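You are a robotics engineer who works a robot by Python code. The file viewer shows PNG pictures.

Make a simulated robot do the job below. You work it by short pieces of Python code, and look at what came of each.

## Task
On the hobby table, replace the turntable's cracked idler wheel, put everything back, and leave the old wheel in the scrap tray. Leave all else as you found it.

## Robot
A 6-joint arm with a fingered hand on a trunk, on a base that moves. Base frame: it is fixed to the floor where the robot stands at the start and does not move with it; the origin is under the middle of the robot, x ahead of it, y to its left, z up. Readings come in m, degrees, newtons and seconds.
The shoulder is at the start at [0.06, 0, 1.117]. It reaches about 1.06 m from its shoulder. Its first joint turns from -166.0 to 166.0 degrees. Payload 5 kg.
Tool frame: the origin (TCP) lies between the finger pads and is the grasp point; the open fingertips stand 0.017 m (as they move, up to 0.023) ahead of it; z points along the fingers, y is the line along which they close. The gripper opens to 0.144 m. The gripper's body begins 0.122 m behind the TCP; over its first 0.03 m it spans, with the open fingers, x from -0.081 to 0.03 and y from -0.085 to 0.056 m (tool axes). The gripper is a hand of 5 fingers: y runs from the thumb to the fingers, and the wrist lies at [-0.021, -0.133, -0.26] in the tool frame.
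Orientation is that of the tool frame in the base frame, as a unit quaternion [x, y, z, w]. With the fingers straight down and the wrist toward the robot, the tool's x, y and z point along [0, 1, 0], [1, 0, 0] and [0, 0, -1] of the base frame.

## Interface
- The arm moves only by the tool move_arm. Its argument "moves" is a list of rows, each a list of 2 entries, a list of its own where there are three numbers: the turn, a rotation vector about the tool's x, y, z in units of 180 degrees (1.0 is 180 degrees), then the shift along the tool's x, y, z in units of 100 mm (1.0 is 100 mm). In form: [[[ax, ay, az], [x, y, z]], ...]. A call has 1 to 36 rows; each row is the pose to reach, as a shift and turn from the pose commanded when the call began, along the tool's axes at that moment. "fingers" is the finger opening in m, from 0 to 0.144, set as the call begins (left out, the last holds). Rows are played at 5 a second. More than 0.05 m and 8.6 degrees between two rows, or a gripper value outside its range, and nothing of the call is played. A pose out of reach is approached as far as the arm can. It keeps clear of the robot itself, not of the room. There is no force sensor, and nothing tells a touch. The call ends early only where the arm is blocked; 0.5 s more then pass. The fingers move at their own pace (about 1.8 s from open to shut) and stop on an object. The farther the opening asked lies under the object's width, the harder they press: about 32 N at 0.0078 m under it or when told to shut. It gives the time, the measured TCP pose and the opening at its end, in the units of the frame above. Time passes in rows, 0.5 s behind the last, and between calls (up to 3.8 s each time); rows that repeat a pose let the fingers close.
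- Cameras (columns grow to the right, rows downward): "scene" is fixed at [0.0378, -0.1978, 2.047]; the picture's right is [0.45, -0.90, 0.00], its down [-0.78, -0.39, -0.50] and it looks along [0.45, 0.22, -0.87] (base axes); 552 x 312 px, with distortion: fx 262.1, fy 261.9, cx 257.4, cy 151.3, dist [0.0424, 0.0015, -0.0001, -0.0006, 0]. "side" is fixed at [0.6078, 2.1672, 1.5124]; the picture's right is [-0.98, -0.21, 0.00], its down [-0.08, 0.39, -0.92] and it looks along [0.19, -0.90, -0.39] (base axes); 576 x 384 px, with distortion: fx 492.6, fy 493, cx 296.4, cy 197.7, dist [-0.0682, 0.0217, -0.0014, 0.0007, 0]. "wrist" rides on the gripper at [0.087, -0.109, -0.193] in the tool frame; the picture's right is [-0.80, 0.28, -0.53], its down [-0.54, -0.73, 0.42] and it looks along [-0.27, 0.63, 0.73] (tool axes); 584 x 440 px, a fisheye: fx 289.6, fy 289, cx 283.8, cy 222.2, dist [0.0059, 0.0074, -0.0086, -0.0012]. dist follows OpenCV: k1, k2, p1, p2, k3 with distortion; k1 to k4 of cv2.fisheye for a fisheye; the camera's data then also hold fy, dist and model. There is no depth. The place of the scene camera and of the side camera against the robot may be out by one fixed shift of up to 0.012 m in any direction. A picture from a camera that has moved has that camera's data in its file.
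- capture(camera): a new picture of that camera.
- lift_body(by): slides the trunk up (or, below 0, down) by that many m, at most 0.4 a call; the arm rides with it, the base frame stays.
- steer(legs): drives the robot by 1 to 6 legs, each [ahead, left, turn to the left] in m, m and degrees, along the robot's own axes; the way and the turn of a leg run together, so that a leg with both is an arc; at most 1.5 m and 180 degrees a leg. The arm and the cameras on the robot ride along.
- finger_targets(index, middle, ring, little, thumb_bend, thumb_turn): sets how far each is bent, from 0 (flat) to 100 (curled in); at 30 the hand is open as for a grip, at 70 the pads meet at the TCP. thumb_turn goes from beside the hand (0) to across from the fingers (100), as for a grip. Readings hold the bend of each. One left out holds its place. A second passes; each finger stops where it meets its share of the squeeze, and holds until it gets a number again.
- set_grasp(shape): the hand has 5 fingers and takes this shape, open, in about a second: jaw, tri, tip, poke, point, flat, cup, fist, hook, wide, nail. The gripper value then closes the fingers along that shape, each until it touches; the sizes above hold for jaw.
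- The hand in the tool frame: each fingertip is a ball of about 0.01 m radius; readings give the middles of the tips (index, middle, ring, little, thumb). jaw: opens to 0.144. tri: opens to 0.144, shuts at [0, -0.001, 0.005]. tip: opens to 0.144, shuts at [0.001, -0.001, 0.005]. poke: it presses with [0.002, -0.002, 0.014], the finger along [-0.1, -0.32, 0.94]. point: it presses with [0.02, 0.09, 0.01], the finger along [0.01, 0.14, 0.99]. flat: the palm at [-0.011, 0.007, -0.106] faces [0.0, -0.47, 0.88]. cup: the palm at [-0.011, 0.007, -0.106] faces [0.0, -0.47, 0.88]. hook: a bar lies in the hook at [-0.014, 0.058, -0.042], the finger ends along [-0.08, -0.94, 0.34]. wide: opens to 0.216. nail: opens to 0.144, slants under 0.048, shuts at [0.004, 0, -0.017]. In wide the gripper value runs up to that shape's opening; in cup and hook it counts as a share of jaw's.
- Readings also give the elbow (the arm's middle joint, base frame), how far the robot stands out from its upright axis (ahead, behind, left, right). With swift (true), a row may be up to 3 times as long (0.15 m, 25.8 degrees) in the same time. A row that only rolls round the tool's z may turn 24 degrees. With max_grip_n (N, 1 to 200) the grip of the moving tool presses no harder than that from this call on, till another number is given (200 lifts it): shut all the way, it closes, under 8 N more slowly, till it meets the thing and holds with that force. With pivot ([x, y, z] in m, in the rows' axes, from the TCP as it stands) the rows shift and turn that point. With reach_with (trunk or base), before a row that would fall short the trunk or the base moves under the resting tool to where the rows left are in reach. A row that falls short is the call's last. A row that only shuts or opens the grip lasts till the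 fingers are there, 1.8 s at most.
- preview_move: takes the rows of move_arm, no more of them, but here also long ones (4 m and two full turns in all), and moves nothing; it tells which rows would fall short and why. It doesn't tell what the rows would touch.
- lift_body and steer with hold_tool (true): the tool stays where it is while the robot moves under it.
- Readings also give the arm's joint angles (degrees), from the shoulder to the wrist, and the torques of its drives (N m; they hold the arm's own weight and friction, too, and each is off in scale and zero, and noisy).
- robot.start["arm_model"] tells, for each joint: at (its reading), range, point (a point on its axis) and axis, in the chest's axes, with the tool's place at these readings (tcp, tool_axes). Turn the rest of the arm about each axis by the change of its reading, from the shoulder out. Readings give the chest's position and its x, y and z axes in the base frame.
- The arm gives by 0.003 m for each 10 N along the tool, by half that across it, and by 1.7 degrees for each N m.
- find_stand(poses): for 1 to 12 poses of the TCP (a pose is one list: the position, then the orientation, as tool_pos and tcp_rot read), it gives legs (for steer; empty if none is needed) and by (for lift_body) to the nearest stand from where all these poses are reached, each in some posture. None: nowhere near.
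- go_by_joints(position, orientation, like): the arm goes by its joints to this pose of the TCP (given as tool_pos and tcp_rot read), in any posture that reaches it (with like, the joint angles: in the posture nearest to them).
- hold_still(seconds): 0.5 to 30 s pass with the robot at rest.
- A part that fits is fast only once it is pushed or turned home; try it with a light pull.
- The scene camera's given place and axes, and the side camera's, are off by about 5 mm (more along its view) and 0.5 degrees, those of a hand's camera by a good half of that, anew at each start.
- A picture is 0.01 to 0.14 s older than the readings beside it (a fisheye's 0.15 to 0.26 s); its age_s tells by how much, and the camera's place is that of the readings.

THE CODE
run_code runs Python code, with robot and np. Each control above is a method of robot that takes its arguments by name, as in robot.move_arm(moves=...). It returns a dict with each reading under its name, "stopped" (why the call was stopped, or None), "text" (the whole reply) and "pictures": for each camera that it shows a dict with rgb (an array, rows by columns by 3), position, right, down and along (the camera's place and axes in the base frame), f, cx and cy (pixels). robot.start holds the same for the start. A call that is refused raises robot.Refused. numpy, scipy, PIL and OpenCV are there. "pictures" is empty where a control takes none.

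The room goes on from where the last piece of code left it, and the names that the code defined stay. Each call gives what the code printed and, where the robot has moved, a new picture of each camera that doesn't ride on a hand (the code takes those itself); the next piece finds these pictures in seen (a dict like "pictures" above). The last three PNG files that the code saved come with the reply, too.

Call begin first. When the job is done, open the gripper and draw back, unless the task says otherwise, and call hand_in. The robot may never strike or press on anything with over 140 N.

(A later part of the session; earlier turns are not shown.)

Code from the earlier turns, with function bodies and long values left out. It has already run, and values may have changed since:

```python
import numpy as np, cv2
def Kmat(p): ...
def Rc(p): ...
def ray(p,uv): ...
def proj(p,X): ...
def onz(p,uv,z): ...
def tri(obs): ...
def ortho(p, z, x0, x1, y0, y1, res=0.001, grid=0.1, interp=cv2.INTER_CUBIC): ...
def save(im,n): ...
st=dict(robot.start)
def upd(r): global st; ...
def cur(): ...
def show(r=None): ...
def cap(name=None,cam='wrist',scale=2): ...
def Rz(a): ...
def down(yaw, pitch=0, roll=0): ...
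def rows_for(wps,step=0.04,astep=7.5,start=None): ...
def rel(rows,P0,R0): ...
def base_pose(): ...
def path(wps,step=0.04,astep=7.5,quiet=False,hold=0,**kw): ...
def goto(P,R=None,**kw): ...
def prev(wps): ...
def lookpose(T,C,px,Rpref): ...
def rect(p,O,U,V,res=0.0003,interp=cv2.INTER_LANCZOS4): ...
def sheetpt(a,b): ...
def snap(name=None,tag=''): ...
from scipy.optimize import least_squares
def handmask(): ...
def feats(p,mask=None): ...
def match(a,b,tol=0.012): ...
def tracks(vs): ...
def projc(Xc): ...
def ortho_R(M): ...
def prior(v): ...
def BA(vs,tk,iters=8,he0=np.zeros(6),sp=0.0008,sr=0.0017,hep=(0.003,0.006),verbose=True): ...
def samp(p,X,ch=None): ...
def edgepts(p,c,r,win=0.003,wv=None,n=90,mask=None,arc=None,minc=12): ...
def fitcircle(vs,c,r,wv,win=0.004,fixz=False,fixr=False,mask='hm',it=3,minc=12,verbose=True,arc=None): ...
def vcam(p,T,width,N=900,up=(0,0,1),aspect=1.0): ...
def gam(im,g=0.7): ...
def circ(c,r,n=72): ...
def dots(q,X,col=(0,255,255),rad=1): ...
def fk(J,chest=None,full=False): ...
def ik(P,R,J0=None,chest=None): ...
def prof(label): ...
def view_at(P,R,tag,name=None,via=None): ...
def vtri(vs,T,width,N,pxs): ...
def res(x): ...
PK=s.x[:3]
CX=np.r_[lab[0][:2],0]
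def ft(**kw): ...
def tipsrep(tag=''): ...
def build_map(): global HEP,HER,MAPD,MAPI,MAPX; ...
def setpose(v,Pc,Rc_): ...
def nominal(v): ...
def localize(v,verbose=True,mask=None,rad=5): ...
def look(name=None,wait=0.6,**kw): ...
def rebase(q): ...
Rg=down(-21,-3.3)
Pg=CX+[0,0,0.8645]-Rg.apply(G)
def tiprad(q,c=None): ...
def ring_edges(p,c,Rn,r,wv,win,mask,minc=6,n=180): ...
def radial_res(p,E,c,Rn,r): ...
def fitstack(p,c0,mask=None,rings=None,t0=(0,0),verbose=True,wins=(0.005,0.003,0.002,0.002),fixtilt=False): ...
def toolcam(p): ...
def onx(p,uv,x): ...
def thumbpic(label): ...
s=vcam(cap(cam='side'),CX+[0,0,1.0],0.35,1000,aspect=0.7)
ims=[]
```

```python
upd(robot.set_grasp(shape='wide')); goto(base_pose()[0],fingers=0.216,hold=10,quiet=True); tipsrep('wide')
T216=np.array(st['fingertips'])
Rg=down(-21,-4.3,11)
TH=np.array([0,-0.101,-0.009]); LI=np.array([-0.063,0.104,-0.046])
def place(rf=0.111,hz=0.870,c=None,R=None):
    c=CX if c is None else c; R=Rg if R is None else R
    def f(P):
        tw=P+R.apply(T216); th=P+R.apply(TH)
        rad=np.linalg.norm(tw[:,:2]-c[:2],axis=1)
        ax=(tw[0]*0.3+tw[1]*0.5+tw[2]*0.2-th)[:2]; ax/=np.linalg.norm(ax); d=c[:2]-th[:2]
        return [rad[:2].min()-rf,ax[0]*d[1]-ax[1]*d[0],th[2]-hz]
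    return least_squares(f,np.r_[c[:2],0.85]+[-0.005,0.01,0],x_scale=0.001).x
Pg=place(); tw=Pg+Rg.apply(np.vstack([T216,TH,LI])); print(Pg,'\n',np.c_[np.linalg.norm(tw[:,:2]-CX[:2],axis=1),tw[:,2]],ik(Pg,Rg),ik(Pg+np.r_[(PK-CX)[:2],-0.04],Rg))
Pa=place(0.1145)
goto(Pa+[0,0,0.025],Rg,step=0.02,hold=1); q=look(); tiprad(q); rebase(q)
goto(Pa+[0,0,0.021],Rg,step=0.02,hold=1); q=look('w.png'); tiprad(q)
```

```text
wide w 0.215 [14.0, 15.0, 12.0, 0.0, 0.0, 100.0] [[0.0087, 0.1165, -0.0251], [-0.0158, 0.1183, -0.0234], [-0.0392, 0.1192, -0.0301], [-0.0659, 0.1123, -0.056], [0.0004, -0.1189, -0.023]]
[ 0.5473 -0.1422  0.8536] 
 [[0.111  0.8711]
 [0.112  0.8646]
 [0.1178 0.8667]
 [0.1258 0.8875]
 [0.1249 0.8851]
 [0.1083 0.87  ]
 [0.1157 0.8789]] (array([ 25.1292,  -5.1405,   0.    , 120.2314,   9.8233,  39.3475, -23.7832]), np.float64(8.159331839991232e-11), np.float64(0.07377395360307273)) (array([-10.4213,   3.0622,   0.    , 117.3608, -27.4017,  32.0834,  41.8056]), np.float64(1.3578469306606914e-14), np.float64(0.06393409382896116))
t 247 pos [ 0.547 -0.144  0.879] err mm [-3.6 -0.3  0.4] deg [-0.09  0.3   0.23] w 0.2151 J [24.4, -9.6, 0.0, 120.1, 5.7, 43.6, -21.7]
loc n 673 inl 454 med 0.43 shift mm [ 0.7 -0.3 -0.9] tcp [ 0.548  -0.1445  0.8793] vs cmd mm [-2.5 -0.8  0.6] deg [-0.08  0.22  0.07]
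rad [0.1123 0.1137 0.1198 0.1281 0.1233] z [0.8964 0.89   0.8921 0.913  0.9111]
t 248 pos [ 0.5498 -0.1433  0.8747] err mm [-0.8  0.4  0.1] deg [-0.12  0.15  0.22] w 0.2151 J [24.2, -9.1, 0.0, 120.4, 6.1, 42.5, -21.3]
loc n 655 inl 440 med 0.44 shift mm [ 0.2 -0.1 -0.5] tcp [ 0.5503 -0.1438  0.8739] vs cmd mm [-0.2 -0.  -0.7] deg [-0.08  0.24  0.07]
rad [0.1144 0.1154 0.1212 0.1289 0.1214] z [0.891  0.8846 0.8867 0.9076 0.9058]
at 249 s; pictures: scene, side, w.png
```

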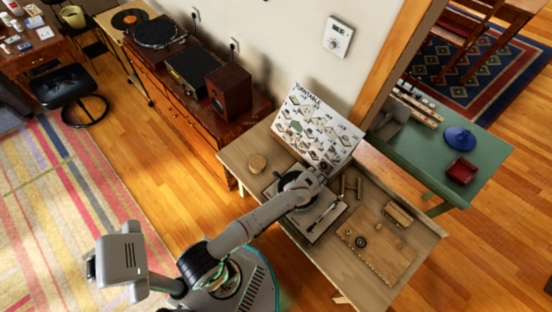

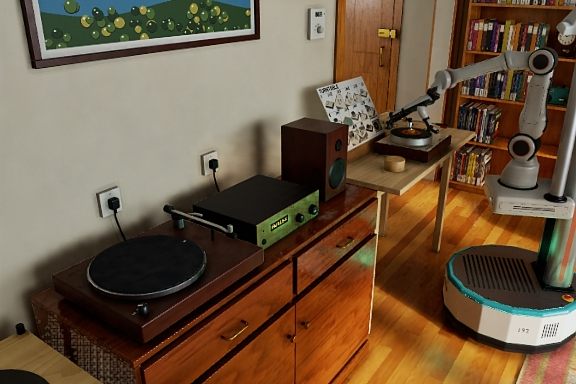

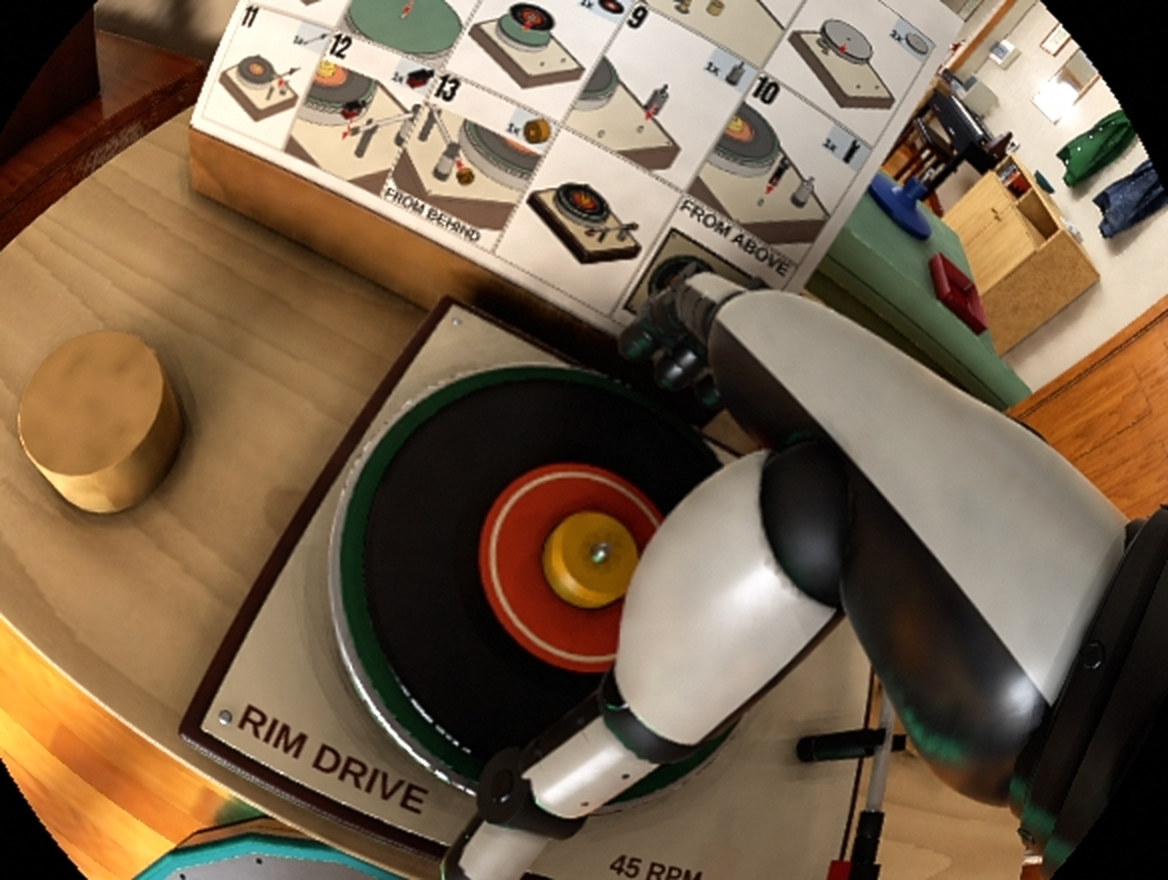

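```python
goto(Pa,Rg,step=0.003,hold=1); q=look(); tiprad(q); tipsrep(); print(st['joint torques'])
Pb=place(0.1095)
goto(Pb,Rg,step=0.001,hold=1); q=look(); tiprad(q); tipsrep(); print(st['joint torques'])
Pb=place(0.107)
goto(Pb,Rg,step=0.001,hold=1); q=look('w.png'); tiprad(q); tipsrep(); print(st['joint torques']); x=fitstack(q,CX+[0,0,0.882])
```

```text
t 250 pos [ 0.551  -0.1425  0.8535] err mm [ 0.4  1.2 -0.1] deg [-0.12  0.15  0.22] w 0.2151 J [24.0, -7.9, 0.0, 122.3, 8.3, 39.0, -21.8]
loc n 576 inl 375 med 0.46 shift mm [ 0.3 -0.2 -0.7] tcp [ 0.5513 -0.143   0.8528] vs cmd mm [ 0.8  0.7 -0.8] deg [-0.08  0.25  0.07]
rad [0.1151 0.116  0.1215 0.1289 0.1209] z [0.8699 0.8635 0.8656 0.8865 0.8847]
 w 0.2151 [14.0, 15.0, 12.0, 0.0, 0.0, 100.0] [[0.0087, 0.1165, -0.0251], [-0.0158, 0.1183, -0.0234], [-0.0392, 0.1192, -0.0301], [-0.0659, 0.1123, -0.056], [0.0004, -0.1189, -0.023]]
[-0.28, -10.92, -0.67, -18.15, 0.83, -2.16, -0.18]
t 252 pos [ 0.5461 -0.1427  0.8525] err mm [ 0.2 -1.1 -1.1] deg [-0.12  0.15  0.22] w 0.2151 J [24.2, -8.7, 0.0, 123.2, 8.5, 38.9, -22.0]
loc n 558 inl 375 med 0.44 shift mm [ 0.1  0.1 -0.4] tcp [ 0.5465 -0.1418  0.8521] vs cmd mm [ 0.6 -0.2 -1.5] deg [-0.08  0.24  0.08]
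rad [0.1102 0.1111 0.1169 0.125  0.1257] z [0.8692 0.8628 0.8649 0.8858 0.884 ]
 w 0.2151 [14.0, 15.0, 12.0, 0.0, 0.0, 100.0] [[0.0087, 0.1165, -0.0251], [-0.0158, 0.1183, -0.0234], [-0.0392, 0.1192, -0.0301], [-0.0659, 0.1123, -0.056], [0.0004, -0.1189, -0.023]]
[-0.17, -10.39, -0.47, -18.52, 0.83, -2.12, -0.2]
t 254 pos [ 0.5444 -0.1404  0.8536] err mm [ 0.8  0.1 -0. ] deg [-0.12  0.15  0.22] w 0.2151 J [24.1, -9.2, 0.0, 123.5, 8.3, 39.0, -21.8]
loc n 608 inl 398 med 0.48 shift mm [-0.1 -0.  -0.7] tcp [ 0.5442 -0.1403  0.8528] vs cmd mm [ 0.5  0.2 -0.8] deg [-0.06  0.29  0.08]
rad [0.1088 0.1084 0.1142 0.1225 0.1284] z [0.869  0.8634 0.8655 0.8864 0.8848]
 w 0.2151 [13.0, 15.0, 12.0, 0.0, 0.0, 100.0] [[0.0076, 0.1179, -0.0246], [-0.0158, 0.1183, -0.0234], [-0.0392, 0.1192, -0.0301], [-0.0659, 0.1123, -0.056], [0.0004, -0.1189, -0.023]]
[-0.13, -10.55, -0.63, -18.06, 0.84, -1.99, -0.26]
stack c [ 0.5506 -0.1544  0.8826] off axis mm [-0.7 -0.4] tilt deg [0.32 0.06] n [97, 91] mad 0.11 in tool [-0.0049  0.0086 -0.032 ]
at 255 s; pictures: scene, side, w.png
```

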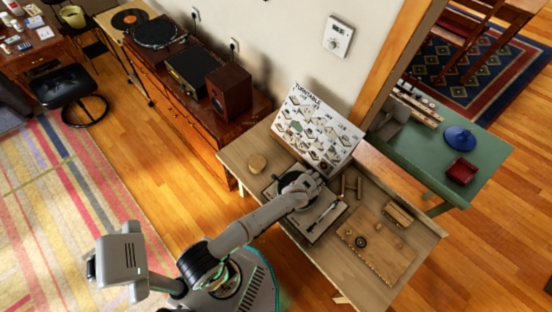

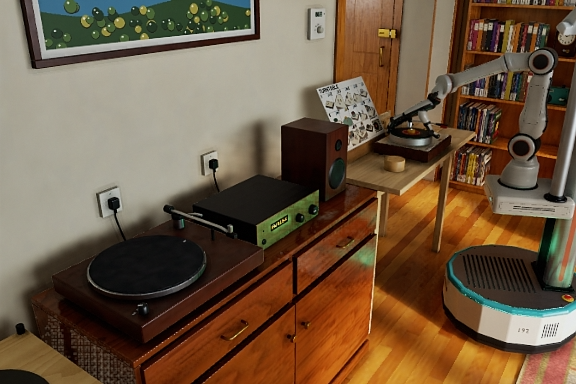

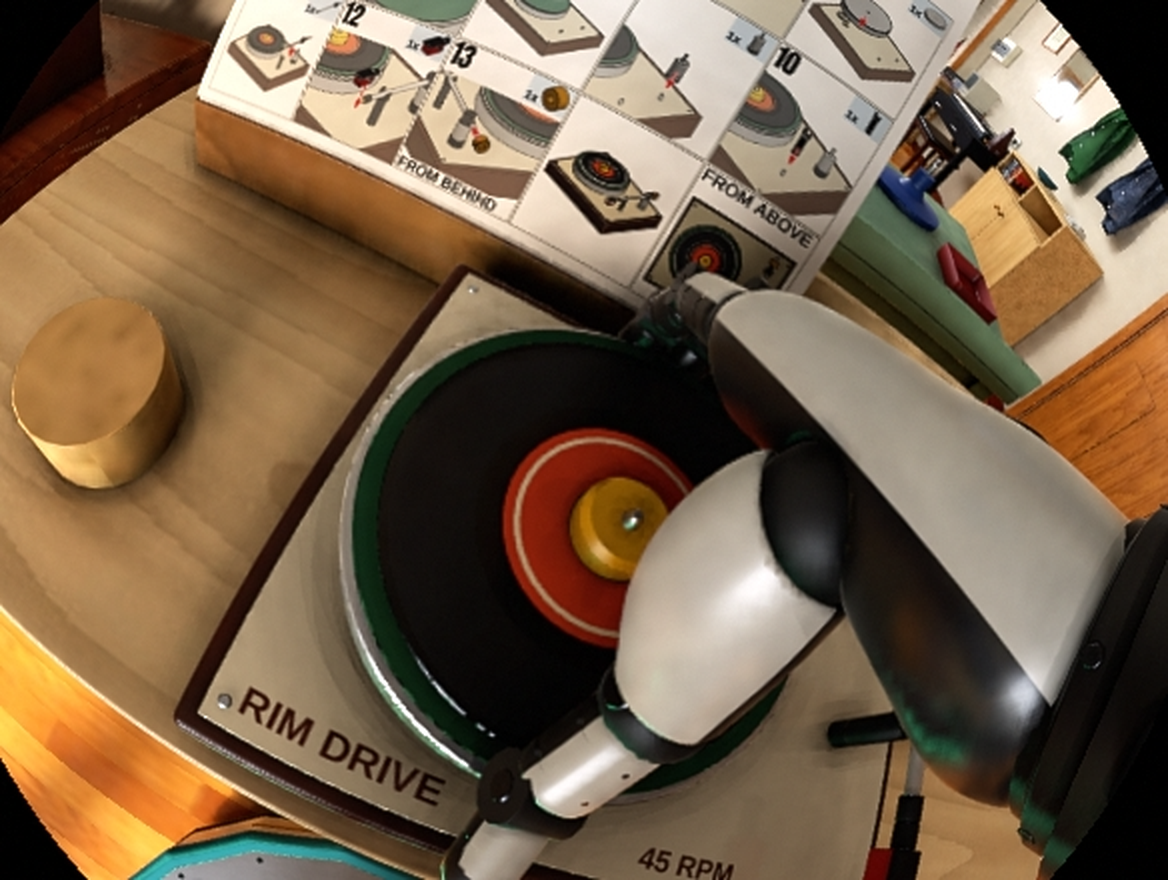

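```python
ims=[]
for w in (0.20,0.188):
    goto(base_pose()[0],fingers=w,hold=4,max_grip_n=25); q=look(); tiprad(q); tipsrep(); print(st['joint torques']); x=fitstack(q,CX+[0,0,0.882]); ims.append(thumbpic('w%.3f'%w))
save(np.hstack(ims),'a.png')
```

```text
t 257 pos [ 0.5457 -0.1412  0.8561] err mm [ 2.1 -0.7  2.5] deg [-0.18  0.25  0.13] w 0.2014 J [24.1, -9.0, 0.0, 122.8, 7.9, 39.5, -21.7]
loc n 590 inl 393 med 0.47 shift mm [ 0.4  0.1 -0.7] tcp [ 0.5464 -0.1416  0.856 ] vs cmd mm [ 2.7 -1.1  2.3] deg [-0.21  0.17  0.1 ]
rad [0.1057 0.1052 0.1065 0.1118 0.1136] z [0.8683 0.8608 0.861  0.8802 0.8785]
 w 0.2014 [17.0, 18.0, 17.0, 9.0, 0.0, 100.0] [[0.0088, 0.1124, -0.0197], [-0.0162, 0.1131, -0.0168], [-0.0381, 0.1101, -0.021], [-0.0616, 0.1019, -0.0444], [-0.0006, -0.1058, -0.0149]]
[-0.21, -8.75, -0.73, -13.04, 0.08, -0.73, -0.33]
stack c [ 0.5512 -0.1541  0.8823] off axis mm [-0.1 -0. ] tilt deg [ 0.08 -0.59] n [99, 92] mad 0.10 in tool [-0.0047  0.0069 -0.0284]
w0.200 [0.0, 100.0] [-0.0006 -0.1058 -0.0149] 0.2014
t 259 pos [ 0.545  -0.142   0.8586] err mm [ 1.4 -1.5  5. ] deg [-0.38  0.13  0.05] w 0.2014 J [24.0, -9.1, 0.0, 122.7, 7.5, 39.6, -21.5]
loc n 592 inl 410 med 0.44 shift mm [ 1.1  0.2 -0.6] tcp [ 0.5465 -0.1419  0.858 ] vs cmd mm [ 2.9 -1.4  4.4] deg [-0.32  0.13  0.07]
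rad [0.1037 0.1041 0.1061 0.1121 0.1101] z [0.8703 0.864  0.8615 0.8825 0.8767]
 w 0.2013 [18.0, 18.0, 18.0, 9.0, 0.0, 100.0] [[0.0081, 0.1103, -0.0195], [-0.0158, 0.1117, -0.0176], [-0.0387, 0.1094, -0.0192], [-0.0616, 0.1019, -0.0444], [0.0012, -0.1021, -0.011]]
[-0.13, -6.93, -0.62, -10.96, -0.34, -0.53, -0.43]
stack c [ 0.5508 -0.154   0.8825] off axis mm [-0.5  0. ] tilt deg [-0.3  -1.88] n [100, 91] mad 0.09 in tool [-0.005   0.0064 -0.0264]
w0.188 [0.0, 100.0] [ 0.0012 -0.1021 -0.011 ] 0.2013
at 259 s; pictures: scene, side, a.png
```

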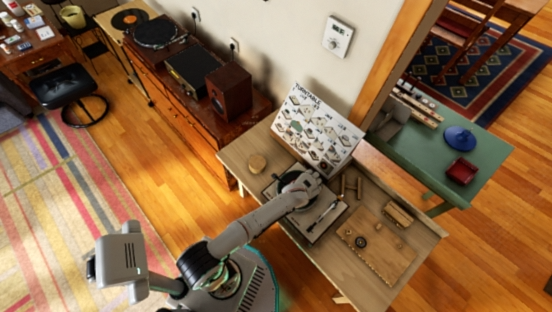

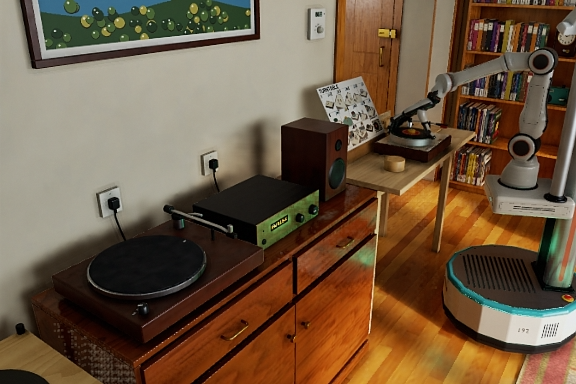

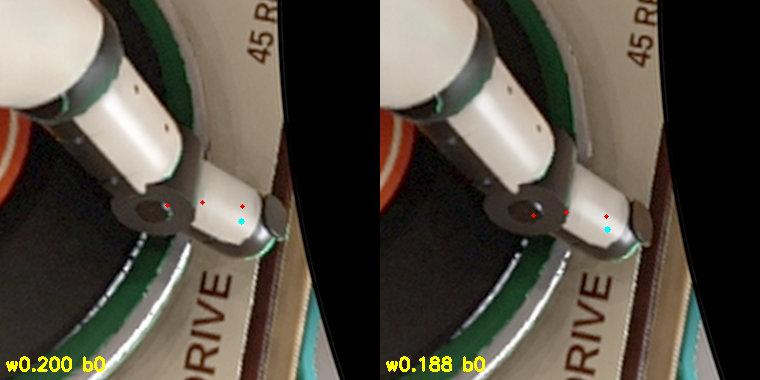

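```python
upd(robot.hold_still(seconds=2)); q=look(); tiprad(q); tipsrep(); print(st['joint torques'])
for dz in (0.005,0.009):
    goto(Pb+[0.002,-0.001,dz],Rg,step=0.002,hold=1); q=look(); tiprad(q); tipsrep(); print(st['joint torques']); x=fitstack(q,CX+[0,0,0.883])
save(thumbpic('lift'),'a.png')
```

```text
loc n 594 inl 395 med 0.45 shift mm [ 0.6 -0.   0. ] tcp [ 0.5466 -0.1419  0.8586] vs cmd mm [ 2.9 -1.5  5. ] deg [-0.38  0.12  0.06]
rad [0.1037 0.1041 0.1054 0.1121 0.1105] z [0.871  0.8646 0.8615 0.8832 0.8757]
 w 0.2009 [18.0, 18.0, 18.0, 9.0, 0.0, 100.0] [[0.0081, 0.1103, -0.0195], [-0.0158, 0.1117, -0.0176], [-0.0385, 0.1088, -0.0184], [-0.0616, 0.1019, -0.0444], [-0.0001, -0.1025, -0.0096]]
[0.07, -6.35, -0.83, -10.46, -0.49, -0.44, -0.49]
t 263 pos [ 0.5477 -0.1427  0.862 ] err mm [ 2.1 -1.2  3.4] deg [-0.4  -0.05  0.2 ] w 0.2008 J [24.2, -9.2, 0.0, 122.3, 7.7, 40.0, -21.9]
loc n 573 inl 370 med 0.47 shift mm [ 0.1 -0.2 -0.7] tcp [ 0.5485 -0.1431  0.8625] vs cmd mm [ 2.9 -1.6  3.9] deg [-0.28 -0.03  0.16]
rad [0.1031 0.1041 0.1044 0.1142 0.1049] z [0.872  0.8665 0.8624 0.8871 0.8787]
 w 0.2004 [19.0, 19.0, 19.0, 9.0, 0.0, 100.0] [[0.0081, 0.1076, -0.0162], [-0.0151, 0.1097, -0.0151], [-0.0397, 0.1054, -0.0153], [-0.0616, 0.1019, -0.0444], [0.0005, -0.099, -0.0091]]
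[-0.43, -7.18, -0.69, -11.21, -0.24, 0.15, -0.42]
stack c [ 0.5502 -0.154   0.883 ] off axis mm [-1.2 -0. ] tilt deg [-0.17 -3.62] n [100, 93] mad 0.09 in tool [-0.0056  0.0039 -0.0223]
t 264 pos [ 0.5479 -0.1426  0.8632] err mm [ 2.3 -1.1  0.6] deg [-0.09 -0.11  0.19] w 0.1999 J [24.2, -9.2, 0.0, 122.1, 7.8, 40.4, -22.1]
loc n 594 inl 407 med 0.45 shift mm [-0.7 -0.3 -0.5] tcp [ 0.5484 -0.1429  0.8635] vs cmd mm [ 2.8 -1.4  0.9] deg [-0.1  -0.    0.21]
rad [0.104  0.1052 0.1049 0.1136 0.1047] z [0.8745 0.867  0.8645 0.8872 0.8795]
 w 0.1996 [19.0, 19.0, 19.0, 10.0, 0.0, 100.0] [[0.0083, 0.1085, -0.0178], [-0.0168, 0.1108, -0.0152], [-0.0391, 0.1061, -0.0166], [-0.0622, 0.1011, -0.0438], [-0.0002, -0.0987, -0.0088]]
[-1.65, -9.1, -0.66, -13.59, 0.56, 0.39, -0.32]
stack c [ 0.5503 -0.1538  0.8828] off axis mm [-1.   0.2] tilt deg [-0.83 -3.55] n [100, 95] mad 0.09 in tool [-0.0056  0.0042 -0.0211]
lift [0.0, 100.0] [-0.0002 -0.0987 -0.0088] 0.1996
at 265 s; pictures: scene, side, a.png
```

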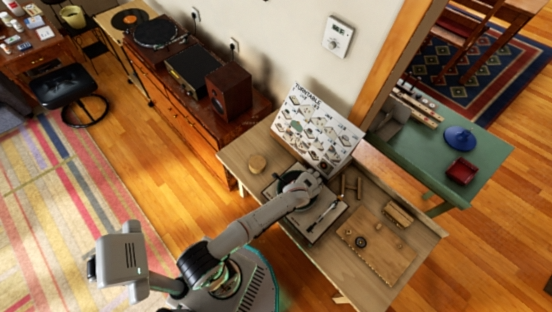

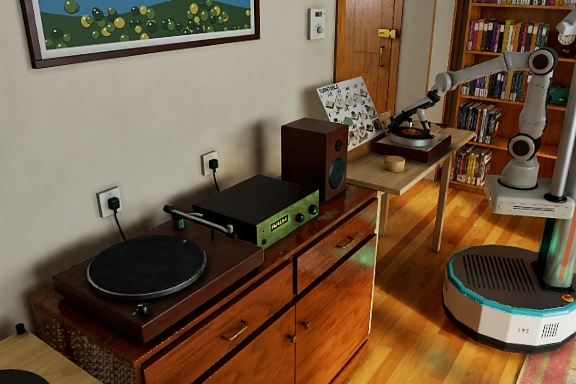

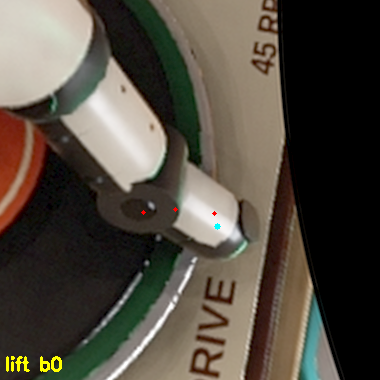

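```python
goto(base_pose()[0],fingers=0.216,hold=6,quiet=True,max_grip_n=200); tipsrep()
goto(base_pose()[0]+[0.003,-0.001,0.02],Rg,step=0.005,quiet=True)
goto(Pg+[-0.015,0.006,0.10],down(-21,-3.3,0),step=0.02)
q=look(); x=fitstack(q,CX+[0,0,0.882])
ims=[]
for f,m,t in ((0,3,15),(4,7,20),(8,11,25),(12,14,28)):
    ft(index=f,middle=m,ring=f,little=0,thumb_bend=t,thumb_turn=100); upd(robot.hold_still(seconds=2)); tipsrep('%d %d %d'%(f,m,t)); ims.append(thumbpic('t%d'%t))
save(np.hstack(ims),'a.png')
```

```text
w 0.2148 [13.0, 15.0, 12.0, 0.0, 0.0, 100.0] [[0.0075, 0.1183, -0.0255], [-0.0166, 0.1185, -0.024], [-0.0388, 0.1187, -0.029], [-0.0653, 0.1109, -0.0541], [-0.0006, -0.1184, -0.0227]]
t 270 pos [ 0.5343 -0.1372  0.9532] err mm [ 2.  -1.  -0.4] deg [-0.3  -0.11 -0.02] w 0.2148 J [16.1, -15.6, 0.0, 114.4, -18.9, 54.3, -7.7]
loc n 770 inl 605 med 0.33 shift mm [-0.5  0.2 -0.5] tcp [ 0.5341 -0.1361  0.9533] vs cmd mm [ 1.7  0.1 -0.3] deg [-0.15 -0.17  0.06]
stack c [ 0.5514 -0.1541  0.8824] off axis mm [ 0.1 -0.1] tilt deg [0.27 0.04] n [158, 109] mad 0.12 in tool [-0.0105  0.0264  0.0696]
0 3 15 w 0.223 [0.0, 3.0, 0.0, 0.0, 27.0, 98.0] [[0.0155, 0.136, -0.0353], [-0.0147, 0.1454, -0.0226], [-0.0473, 0.138, -0.0341], [-0.0752, 0.1072, -0.052], [0.0007, -0.099, -0.0043]]
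t15 [27.0, 98.0] [ 0.0007 -0.099  -0.0043] 0.223
4 7 20 w 0.212 [4.0, 7.0, 4.0, 0.0, 26.0, 100.0] [[0.0159, 0.131, -0.0274], [-0.0153, 0.1368, -0.0156], [-0.0452, 0.1326, -0.0278], [-0.0752, 0.1072, -0.052], [0.0002, -0.0953, -0.002]]
t20 [26.0, 100.0] [ 0.0002 -0.0953 -0.002 ] 0.212
8 11 25 w 0.2003 [8.0, 11.0, 8.0, 0.0, 29.0, 98.0] [[0.0152, 0.1247, -0.022], [-0.0154, 0.1279, -0.0087], [-0.0447, 0.1257, -0.0213], [-0.0752, 0.1072, -0.052], [0.0009, -0.0891, 0.0006]]
t25 [29.0, 98.0] [ 0.0009 -0.0891  0.0006] 0.2003
12 14 28 w 0.189 [12.0, 14.0, 12.0, 0.0, 21.0, 100.0] [[0.0134, 0.1179, -0.0164], [-0.0143, 0.1212, -0.0051], [-0.0437, 0.1189, -0.0158], [-0.0752, 0.1072, -0.052], [-0.0003, -0.0854, 0.0016]]
t28 [21.0, 100.0] [-0.0003 -0.0854  0.0016] 0.189
at 283 s; pictures: scene, side, a.png
```

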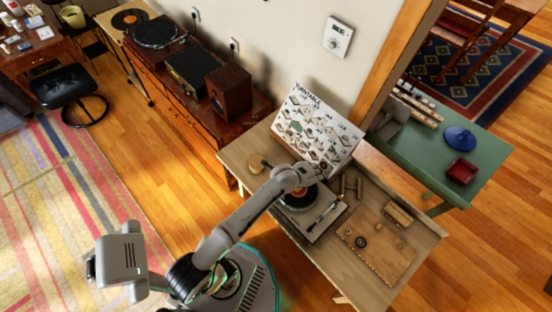

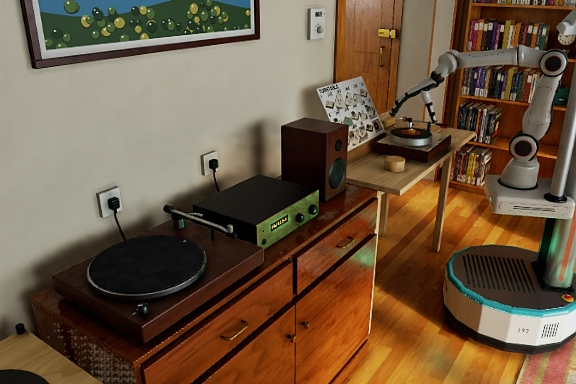

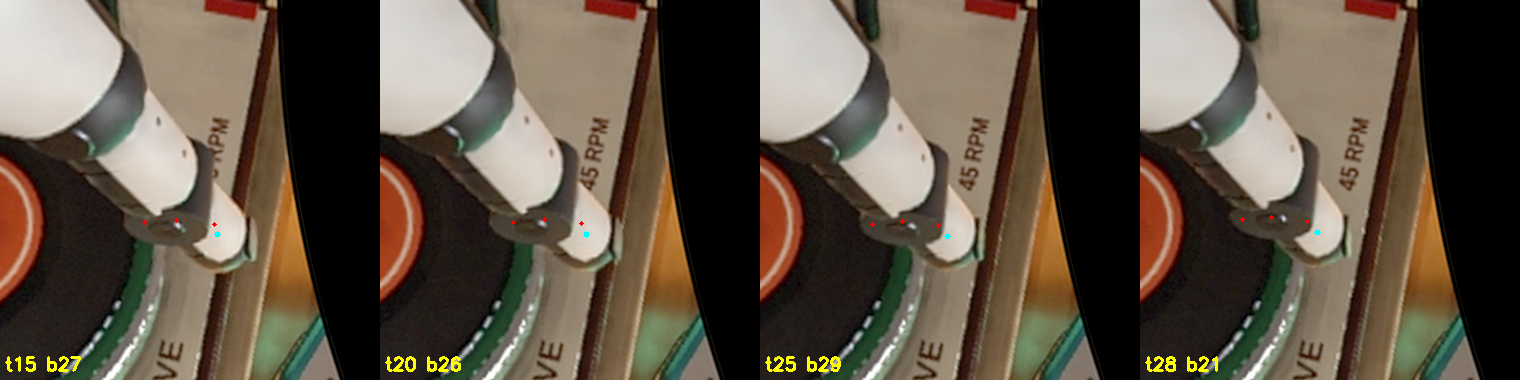

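```python
ft(index=0,middle=2,ring=0,little=0,thumb_bend=14,thumb_turn=100); upd(robot.hold_still(seconds=2)); tipsrep()
Rg=down(-21,-4.5,0)
TH=np.array([0.0005,-0.093,-0.001]); FM=np.array([-0.015,0.131,-0.011])
G=TH+(FM-TH)*0.497
Pg=CX-Rg.apply(G); Pg[2]=0.868-Rg.apply(TH)[2]; print(Pg)
for T in (np.array(st['fingertips']),np.array([[0.0155,0.127,-0.024],FM,[-0.045,0.128,-0.024],[-0.075,0.107,-0.052],TH])):
    tw=Pg+Rg.apply(T); print(np.linalg.norm(tw[:,:2]-CX[:2],axis=1),tw[:,2])
goto(Pg+[0,0,0.03],Rg,step=0.02,hold=1); q=look(); tiprad(q); rebase(q)
goto(Pg,Rg,step=0.004,hold=1); q=look('w.png'); tiprad(q); tipsrep(); print(st['joint torques']); x=fitstack(q,CX+[0,0,0.882])
```

```text
w 0.2242 [0.0, 2.0, 0.0, 0.0, 25.0, 97.0] [[0.0171, 0.1363, -0.0344], [-0.0154, 0.1474, -0.0238], [-0.0456, 0.1388, -0.0336], [-0.0752, 0.1072, -0.052], [0.0005, -0.1003, -0.0039]]
[ 0.5364 -0.1406  0.8597]
[0.1223 0.1303 0.1282 0.1146 0.1187] [0.8833 0.8719 0.8823 0.9031 0.8715]
[0.1121 0.113  0.117  0.1143 0.1116] [0.8737 0.8604 0.8736 0.9032 0.868 ]
t 287 pos [ 0.5375 -0.1396  0.8876] err mm [ 1.1  1.  -2.1] deg [-0.03 -0.04 -0.28] w 0.2243 J [16.7, -12.2, 0.0, 120.1, -16.4, 45.3, -4.6]
loc n 652 inl 463 med 0.39 shift mm [ 0.8  0.6 -1. ] tcp [ 0.5375 -0.1396  0.8886] vs cmd mm [ 1.1  1.  -1.1] deg [-0.05 -0.13 -0.27]
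rad [0.1231 0.1308 0.1283 0.1142 0.1182] z [0.9125 0.9011 0.9115 0.9323 0.9001]
t 290 pos [ 0.5357 -0.1409  0.8598] err mm [-0.7 -0.3  0.1] deg [-0.01 -0.05  0.29] w 0.2241 J [17.2, -10.9, 0.0, 122.9, -14.4, 40.4, -4.4]
loc n 510 inl 351 med 0.43 shift mm [ 0.4 -0.  -0.4] tcp [ 0.5368 -0.141   0.86  ] vs cmd mm [ 0.4 -0.4  0.3] deg [ 0.06 -0.06  0.25]
rad [0.1227 0.1308 0.1287 0.1151 0.1188] z [0.8837 0.8722 0.8826 0.9034 0.8721]
 w 0.2241 [0.0, 2.0, 0.0, 0.0, 25.0, 97.0] [[0.0171, 0.1363, -0.0344], [-0.0154, 0.1474, -0.0238], [-0.0456, 0.1388, -0.0336], [-0.0752, 0.1072, -0.052], [0.0008, -0.101, -0.0043]]
[-0.38, -10.07, -0.49, -18.63, -0.12, -2.61, -0.07]
stack c [ 0.5509 -0.1538  0.8832] off axis mm [-0.4  0.3] tilt deg [0.09 0.4 ] n [99, 73] mad 0.11 in tool [-0.0069  0.0159 -0.0246]
at 290 s; pictures: scene, side, w.png
```

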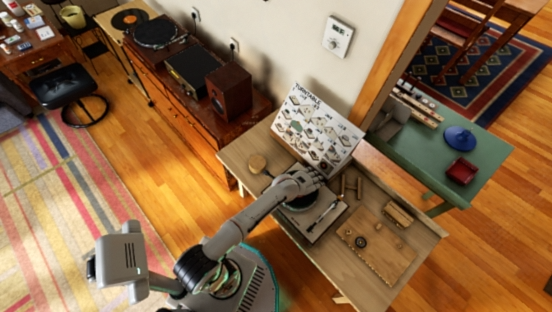

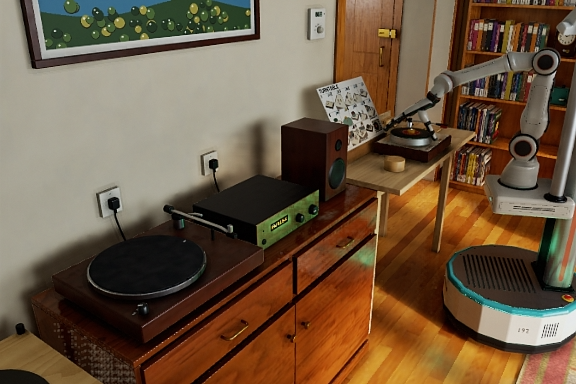

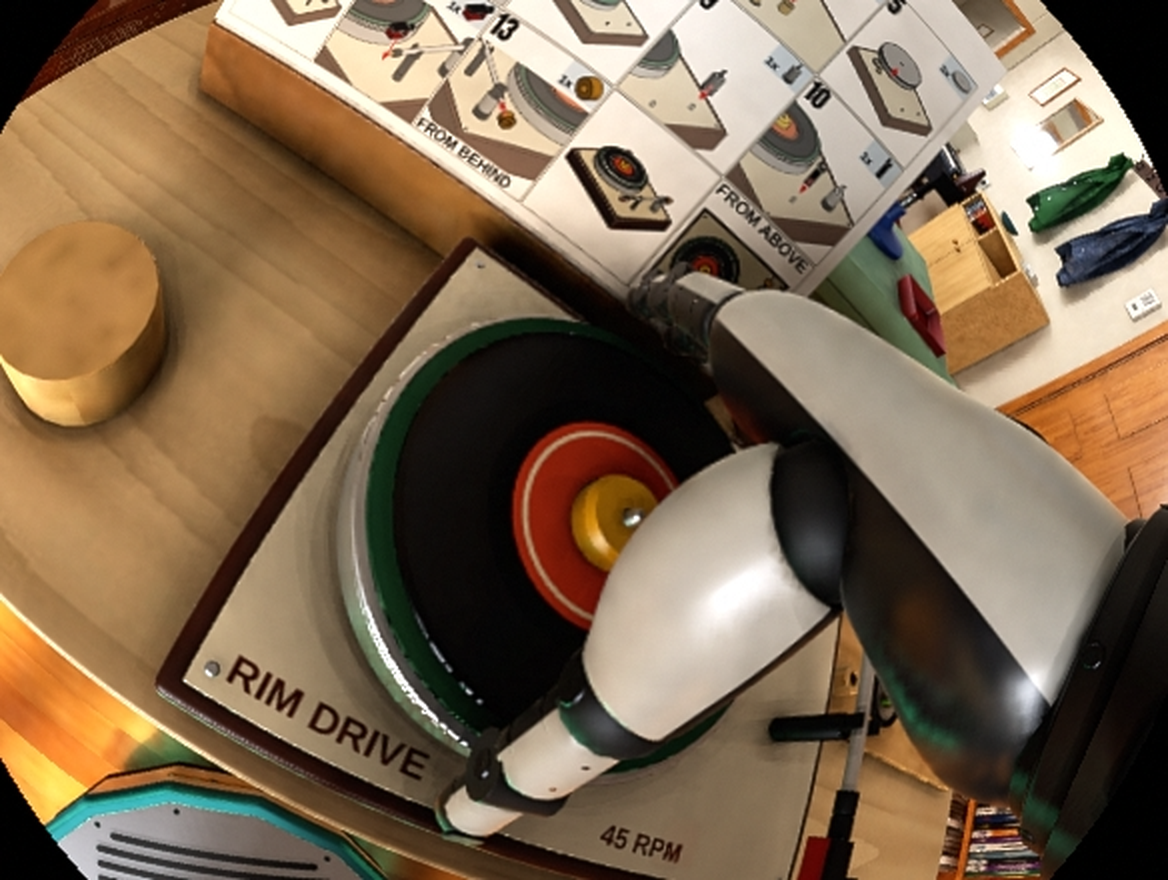

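```python
def status(tag='',z=0.882,c=None,name=None):
    q=look(name); tiprad(q,c); tipsrep(tag); print('tq',st['joint torques']); q['stack']=fitstack(q,(CX if c is None else np.r_[c[:2],0])+[0,0,z]); return q
ft(index=5,middle=8,ring=7,thumb_bend=18,thumb_turn=100); q=status('near')
ft(index=45,middle=45,ring=45,thumb_bend=50,thumb_turn=100); upd(robot.hold_still(seconds=1)); q=status('closed',name='w.png')
save(thumbpic('closed'),'a.png')
s=vcam(cap(cam='side'),CX+[0,0,0.9],0.35,1000,aspect=0.6); save(gam(s['rgb'],0.6),'b.png')
```

```text
loc n 517 inl 342 med 0.44 shift mm [ 0.1 -0.3 -0.6] tcp [ 0.5371 -0.141   0.86  ] vs cmd mm [ 0.7 -0.5  0.2] deg [ 0.07 -0.02  0.25]
rad [0.1151 0.1166 0.1177 0.1153 0.1194] z [0.8753 0.8623 0.8724 0.9033 0.8716]
near w 0.2164 [5.0, 8.0, 7.0, 0.0, 25.0, 97.0] [[0.0159, 0.1291, -0.0256], [-0.0149, 0.1337, -0.0129], [-0.0443, 0.1282, -0.0226], [-0.0752, 0.1072, -0.052], [0.0048, -0.1015, -0.0037]]
tq [-0.2, -10.55, -0.64, -18.13, -0.12, -2.7, -0.05]
stack c [ 0.5515 -0.1541  0.8833] off axis mm [ 0.2 -0.1] tilt deg [0.07 0.41] n [99, 70] mad 0.11 in tool [-0.0071  0.0162 -0.0247]
loc n 560 inl 399 med 0.43 shift mm [-0.1 -0.1 -1.4] tcp [ 0.543  -0.142   0.8671] vs cmd mm [ 6.6 -1.5  7.4] deg [-0.14 -0.78  0.55]
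rad [0.1104 0.107  0.1072 0.119  0.1091] z [0.876  0.862  0.8719 0.9118 0.8774]
closed w 0.2028 [10.0, 15.0, 15.0, 0.0, 16.0, 100.0] [[0.0139, 0.1193, -0.0167], [-0.0162, 0.1187, -0.0027], [-0.0424, 0.113, -0.0123], [-0.0752, 0.1072, -0.052], [-0.0019, -0.0974, -0.004]]
tq [1.29, -6.53, -0.68, -6.24, -1.17, 2.94, -0.66]
stack c [ 0.55   -0.1534  0.883 ] off axis mm [-1.3  0.6] tilt deg [-0.94 -0.58] n [101, 67] mad 0.09 in tool [-0.0082  0.0094 -0.0166]
closed [16.0, 100.0] [-0.0019 -0.0974 -0.004 ] 0.2028
at 295 s; pictures: scene, side, w.png, a.png, b.png
```

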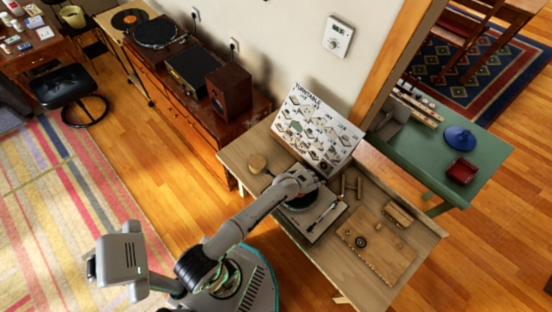

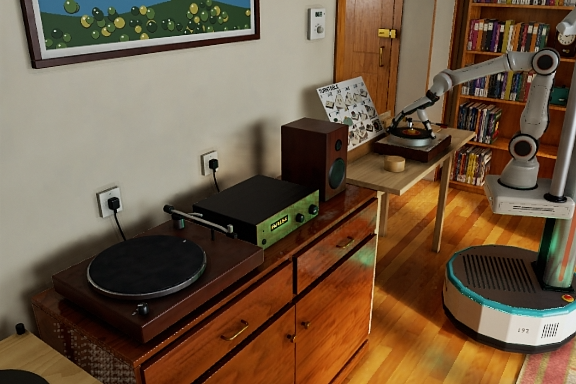

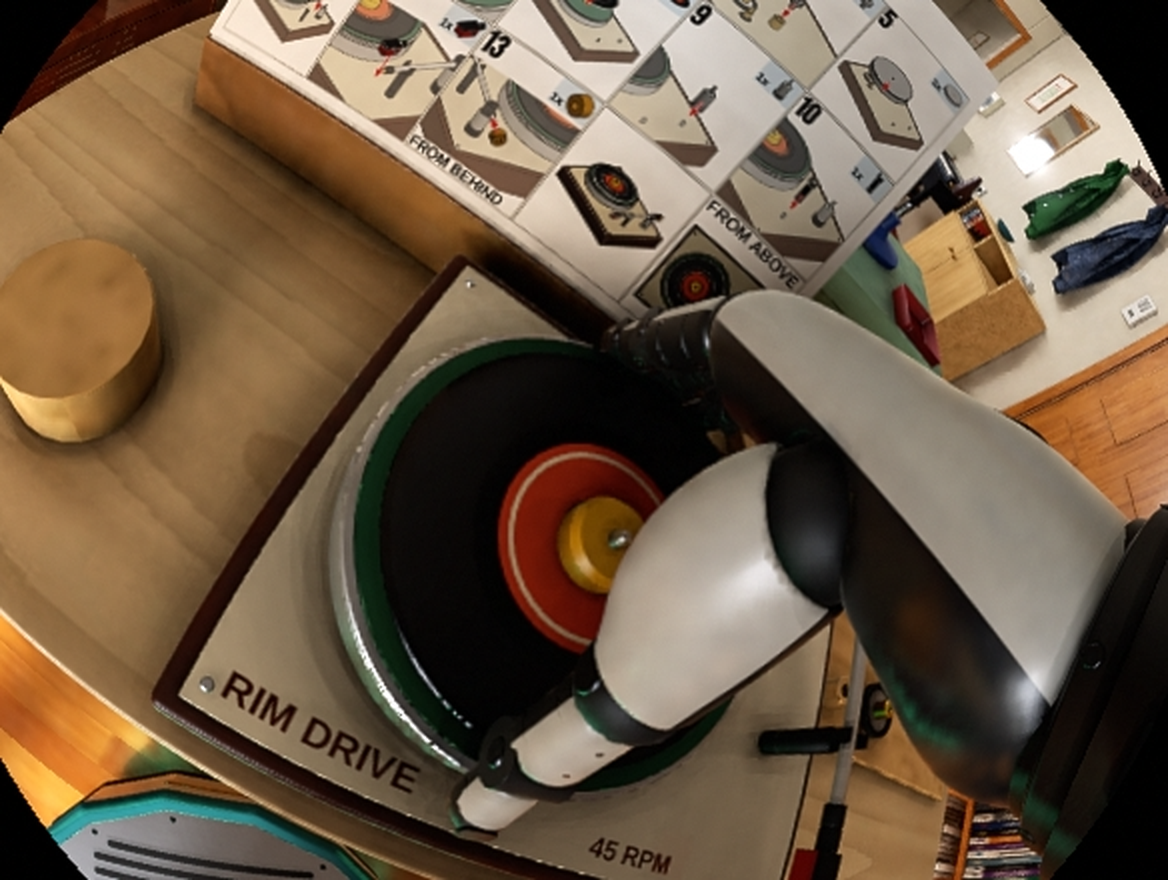

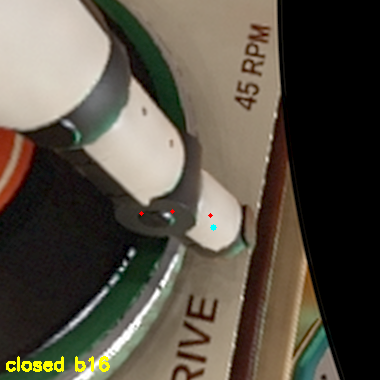

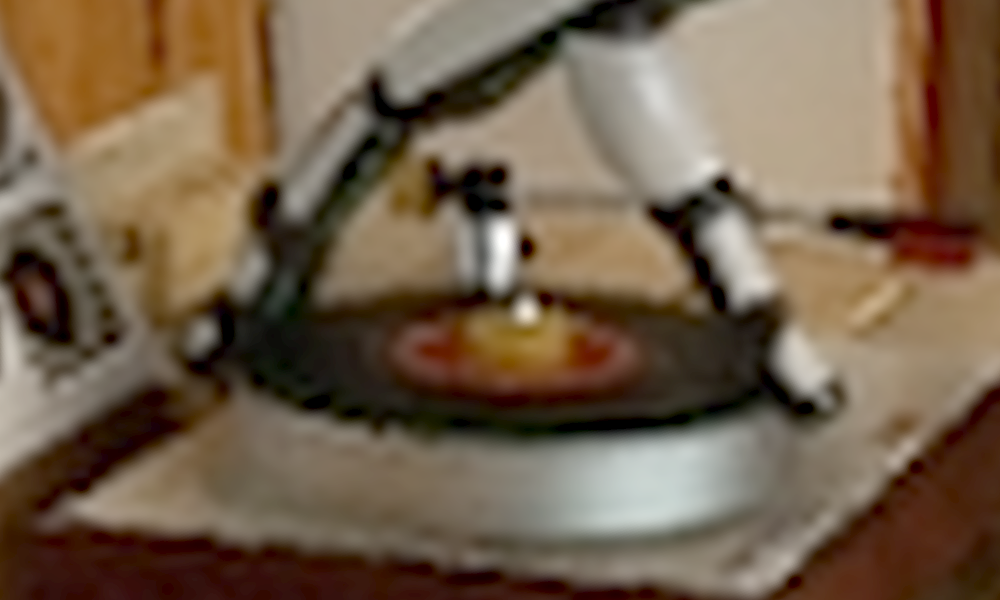

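```python
goto(Pg+[0.007,-0.002,0.0],Rg,step=0.002,hold=1); q=status('fwd7')
goto(Pg+[0.011,-0.003,0.0],Rg,step=0.002,hold=1); q=status('fwd11')
save(thumbpic('closed'),'a.png')
```

```text
t 296 pos [ 0.5462 -0.1436  0.8665] err mm [ 2.8 -1.   6.8] deg [-0.16 -0.44  0.38] w 0.2034 J [17.2, -9.9, 0.0, 121.1, -14.2, 40.7, -4.8]
loc n 556 inl 393 med 0.42 shift mm [ 0.5  0.6 -0.3] tcp [ 0.5465 -0.1435  0.8666] vs cmd mm [ 3.1 -1.   6.9] deg [-0.01 -0.54  0.34]
rad [0.1116 0.1068 0.1077 0.1225 0.1087] z [0.874  0.8597 0.87   0.9108 0.8781]
fwd7 w 0.2035 [11.0, 16.0, 17.0, 0.0, 8.0, 100.0] [[0.0123, 0.1171, -0.0156], [-0.0172, 0.1148, -0.0012], [-0.0422, 0.1098, -0.0112], [-0.0752, 0.1072, -0.052], [-0.0023, -0.1009, -0.0045]]
tq [1.64, -7.35, -0.55, -11.79, -1.39, -1.03, -0.39]
stack c [ 0.5506 -0.154   0.8823] off axis mm [-0.7 -0. ] tilt deg [-0.02 -0.  ] n [100, 77] mad 0.10 in tool [-0.0083  0.0064 -0.0162]
t 298 pos [ 0.5503 -0.1459  0.8674] err mm [ 2.9 -2.3  7.7] deg [-0.13 -0.69  0.28] w 0.2029 J [17.2, -9.3, 0.0, 120.5, -14.3, 40.6, -4.5]
loc n 545 inl 381 med 0.41 shift mm [-0.7  0.4 -0.8] tcp [ 0.5503 -0.1447  0.8668] vs cmd mm [ 2.9 -1.1  7.1] deg [-0.16 -0.54  0.21]
rad [0.1109 0.1063 0.1071 0.1256 0.108 ] z [0.8712 0.8582 0.8691 0.9112 0.8812]
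fwd11 w 0.2027 [14.0, 18.0, 19.0, 0.0, 12.0, 98.0] [[0.0138, 0.1124, -0.0122], [-0.0163, 0.1106, 0.001], [-0.0396, 0.1063, -0.0097], [-0.0752, 0.1072, -0.052], [-0.0017, -0.1043, -0.0073]]
tq [0.94, -6.04, -0.49, -11.12, -1.03, -0.64, -0.44]
stack c [ 0.5508 -0.1538  0.8822] off axis mm [-0.6  0.2] tilt deg [ 0.27 -0.05] n [99, 85] mad 0.11 in tool [-0.0083  0.0026 -0.0157]
closed [12.0, 98.0] [-0.0017 -0.1043 -0.0073] 0.2027
at 298 s; pictures: scene, side, a.png
```

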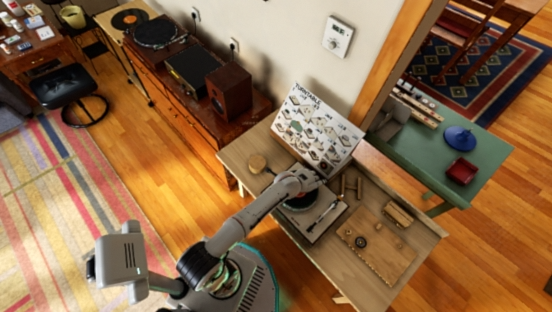

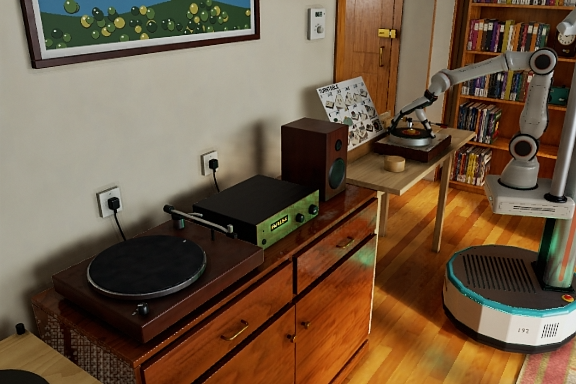

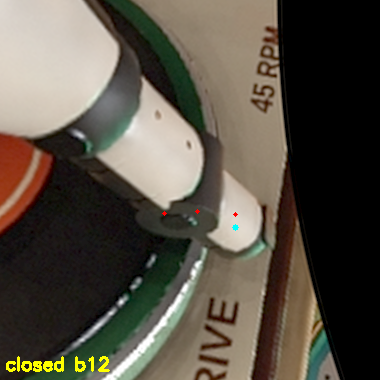

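```python
ft(index=0,middle=3,ring=0,thumb_bend=0,thumb_turn=100); upd(robot.hold_still(seconds=0.5))
goto(Pg+[0,0,0.004],Rg,step=0.003,hold=1,max_grip_n=14,quiet=True)
ft(index=0,middle=3,ring=0,thumb_bend=12,thumb_turn=100); upd(robot.hold_still(seconds=1)); q=status('open')
rebase(q); goto(Pg+[0,0,-0.002],Rg,step=0.003,hold=1); 
ft(index=5,middle=8,ring=6); ft(thumb_bend=19,thumb_turn=100); upd(robot.hold_still(seconds=0.5)); q=status('near')
save(thumbpic('near'),'a.png')
```

```text
loc n 501 inl 351 med 0.40 shift mm [-0.   0.1 -1. ] tcp [ 0.5362 -0.1412  0.8644] vs cmd mm [-0.2 -0.6  0.7] deg [ 0.04 -0.07  0.25]
rad [0.1231 0.1289 0.1278 0.1149 0.1192] z [0.889  0.8751 0.8877 0.9078 0.8774]
open w 0.2265 [0.0, 3.0, 0.0, 0.0, 20.0, 96.0] [[0.0164, 0.1373, -0.0353], [-0.0155, 0.146, -0.0221], [-0.046, 0.138, -0.0342], [-0.0752, 0.1072, -0.052], [0.0009, -0.101, -0.0052]]
tq [-0.28, -9.89, -0.5, -18.63, -0.15, -2.6, -0.06]
stack c [ 0.5507 -0.1538  0.8826] off axis mm [-0.6  0.2] tilt deg [0.05 0.12] n [103, 73] mad 0.11 in tool [-0.0067  0.0166 -0.0195]
t 306 pos [ 0.5362 -0.1402  0.8588] err mm [-0.2  0.4  1.1] deg [-0.01 -0.05  0.29] w 0.2266 J [17.2, -10.8, 0.0, 123.1, -14.3, 40.0, -4.2]
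loc n 491 inl 336 med 0.40 shift mm [-0.4  0.7 -0.8] tcp [ 0.5363 -0.1406  0.8579] vs cmd mm [-0.1 -0.1  0.2] deg [ 0.1  -0.05  0.23]
rad [0.1147 0.1181 0.1181 0.1146 0.1151] z [0.8738 0.861  0.8731 0.9012 0.8678]
near w 0.2117 [5.0, 7.0, 6.0, 0.0, 32.0, 96.0] [[0.0155, 0.1296, -0.0261], [-0.0149, 0.136, -0.0138], [-0.0452, 0.129, -0.0254], [-0.0752, 0.1072, -0.052], [0.003, -0.0963, -0.0023]]
tq [-0.29, -9.98, -0.69, -18.73, -0.5, -2.9, -0.11]
stack c [ 0.5515 -0.1541  0.8831] off axis mm [ 0.2 -0.1] tilt deg [0.05 0.33] n [99, 69] mad 0.09 in tool [-0.0071  0.017  -0.0266]
near [32.0, 96.0] [ 0.003  -0.0963 -0.0023] 0.2117
at 309 s; pictures: scene, side, a.png
```

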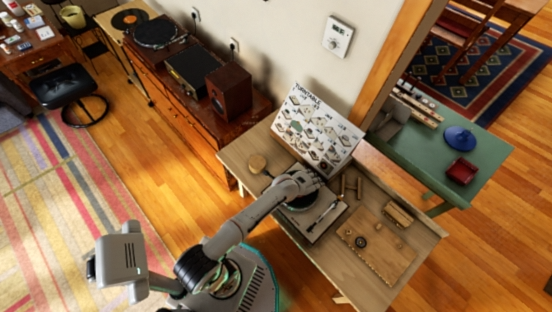

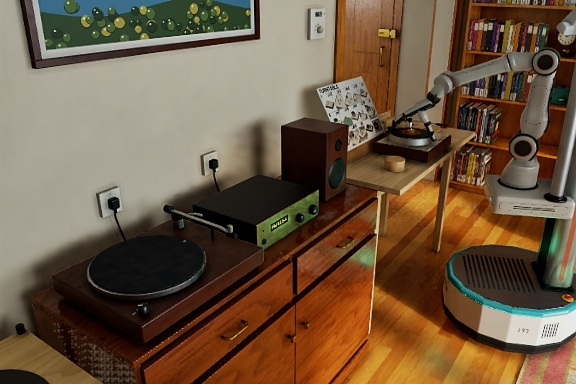

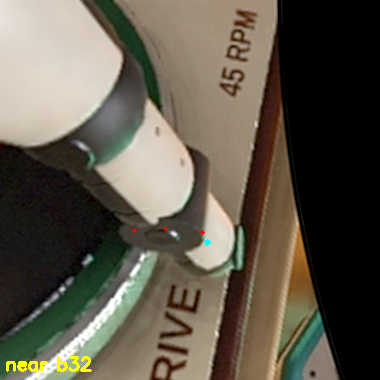

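```python
ft(index=14,middle=17,ring=16,thumb_bend=55,thumb_turn=100); upd(robot.hold_still(seconds=1)); q=status('closed')
save(thumbpic('closed'),'a.png')
```

```text
loc n 530 inl 361 med 0.44 shift mm [-0.9  0.5 -1.1] tcp [ 0.5372 -0.1416  0.8607] vs cmd mm [ 0.8 -1.   3. ] deg [-0.06 -0.31  0.2 ]
rad [0.1116 0.1145 0.1106 0.1157 0.1136] z [0.8746 0.8627 0.8693 0.9046 0.8711]
closed w 0.2094 [6.0, 10.0, 11.0, 0.0, 20.0, 100.0] [[0.0134, 0.126, -0.0232], [-0.0135, 0.1314, -0.0117], [-0.0415, 0.1216, -0.0176], [-0.0752, 0.1072, -0.052], [-0.0027, -0.0964, -0.0034]]
tq [-1.04, -8.11, -0.7, -15.91, 0.2, -2.14, -0.06]
stack c [ 0.5512 -0.1542  0.8831] off axis mm [-0.1 -0.2] tilt deg [0.   0.27] n [100, 72] mad 0.11 in tool [-0.0068  0.0159 -0.0236]
closed [20.0, 100.0] [-0.0027 -0.0964 -0.0034] 0.2094
at 312 s; pictures: scene, side, a.png
```

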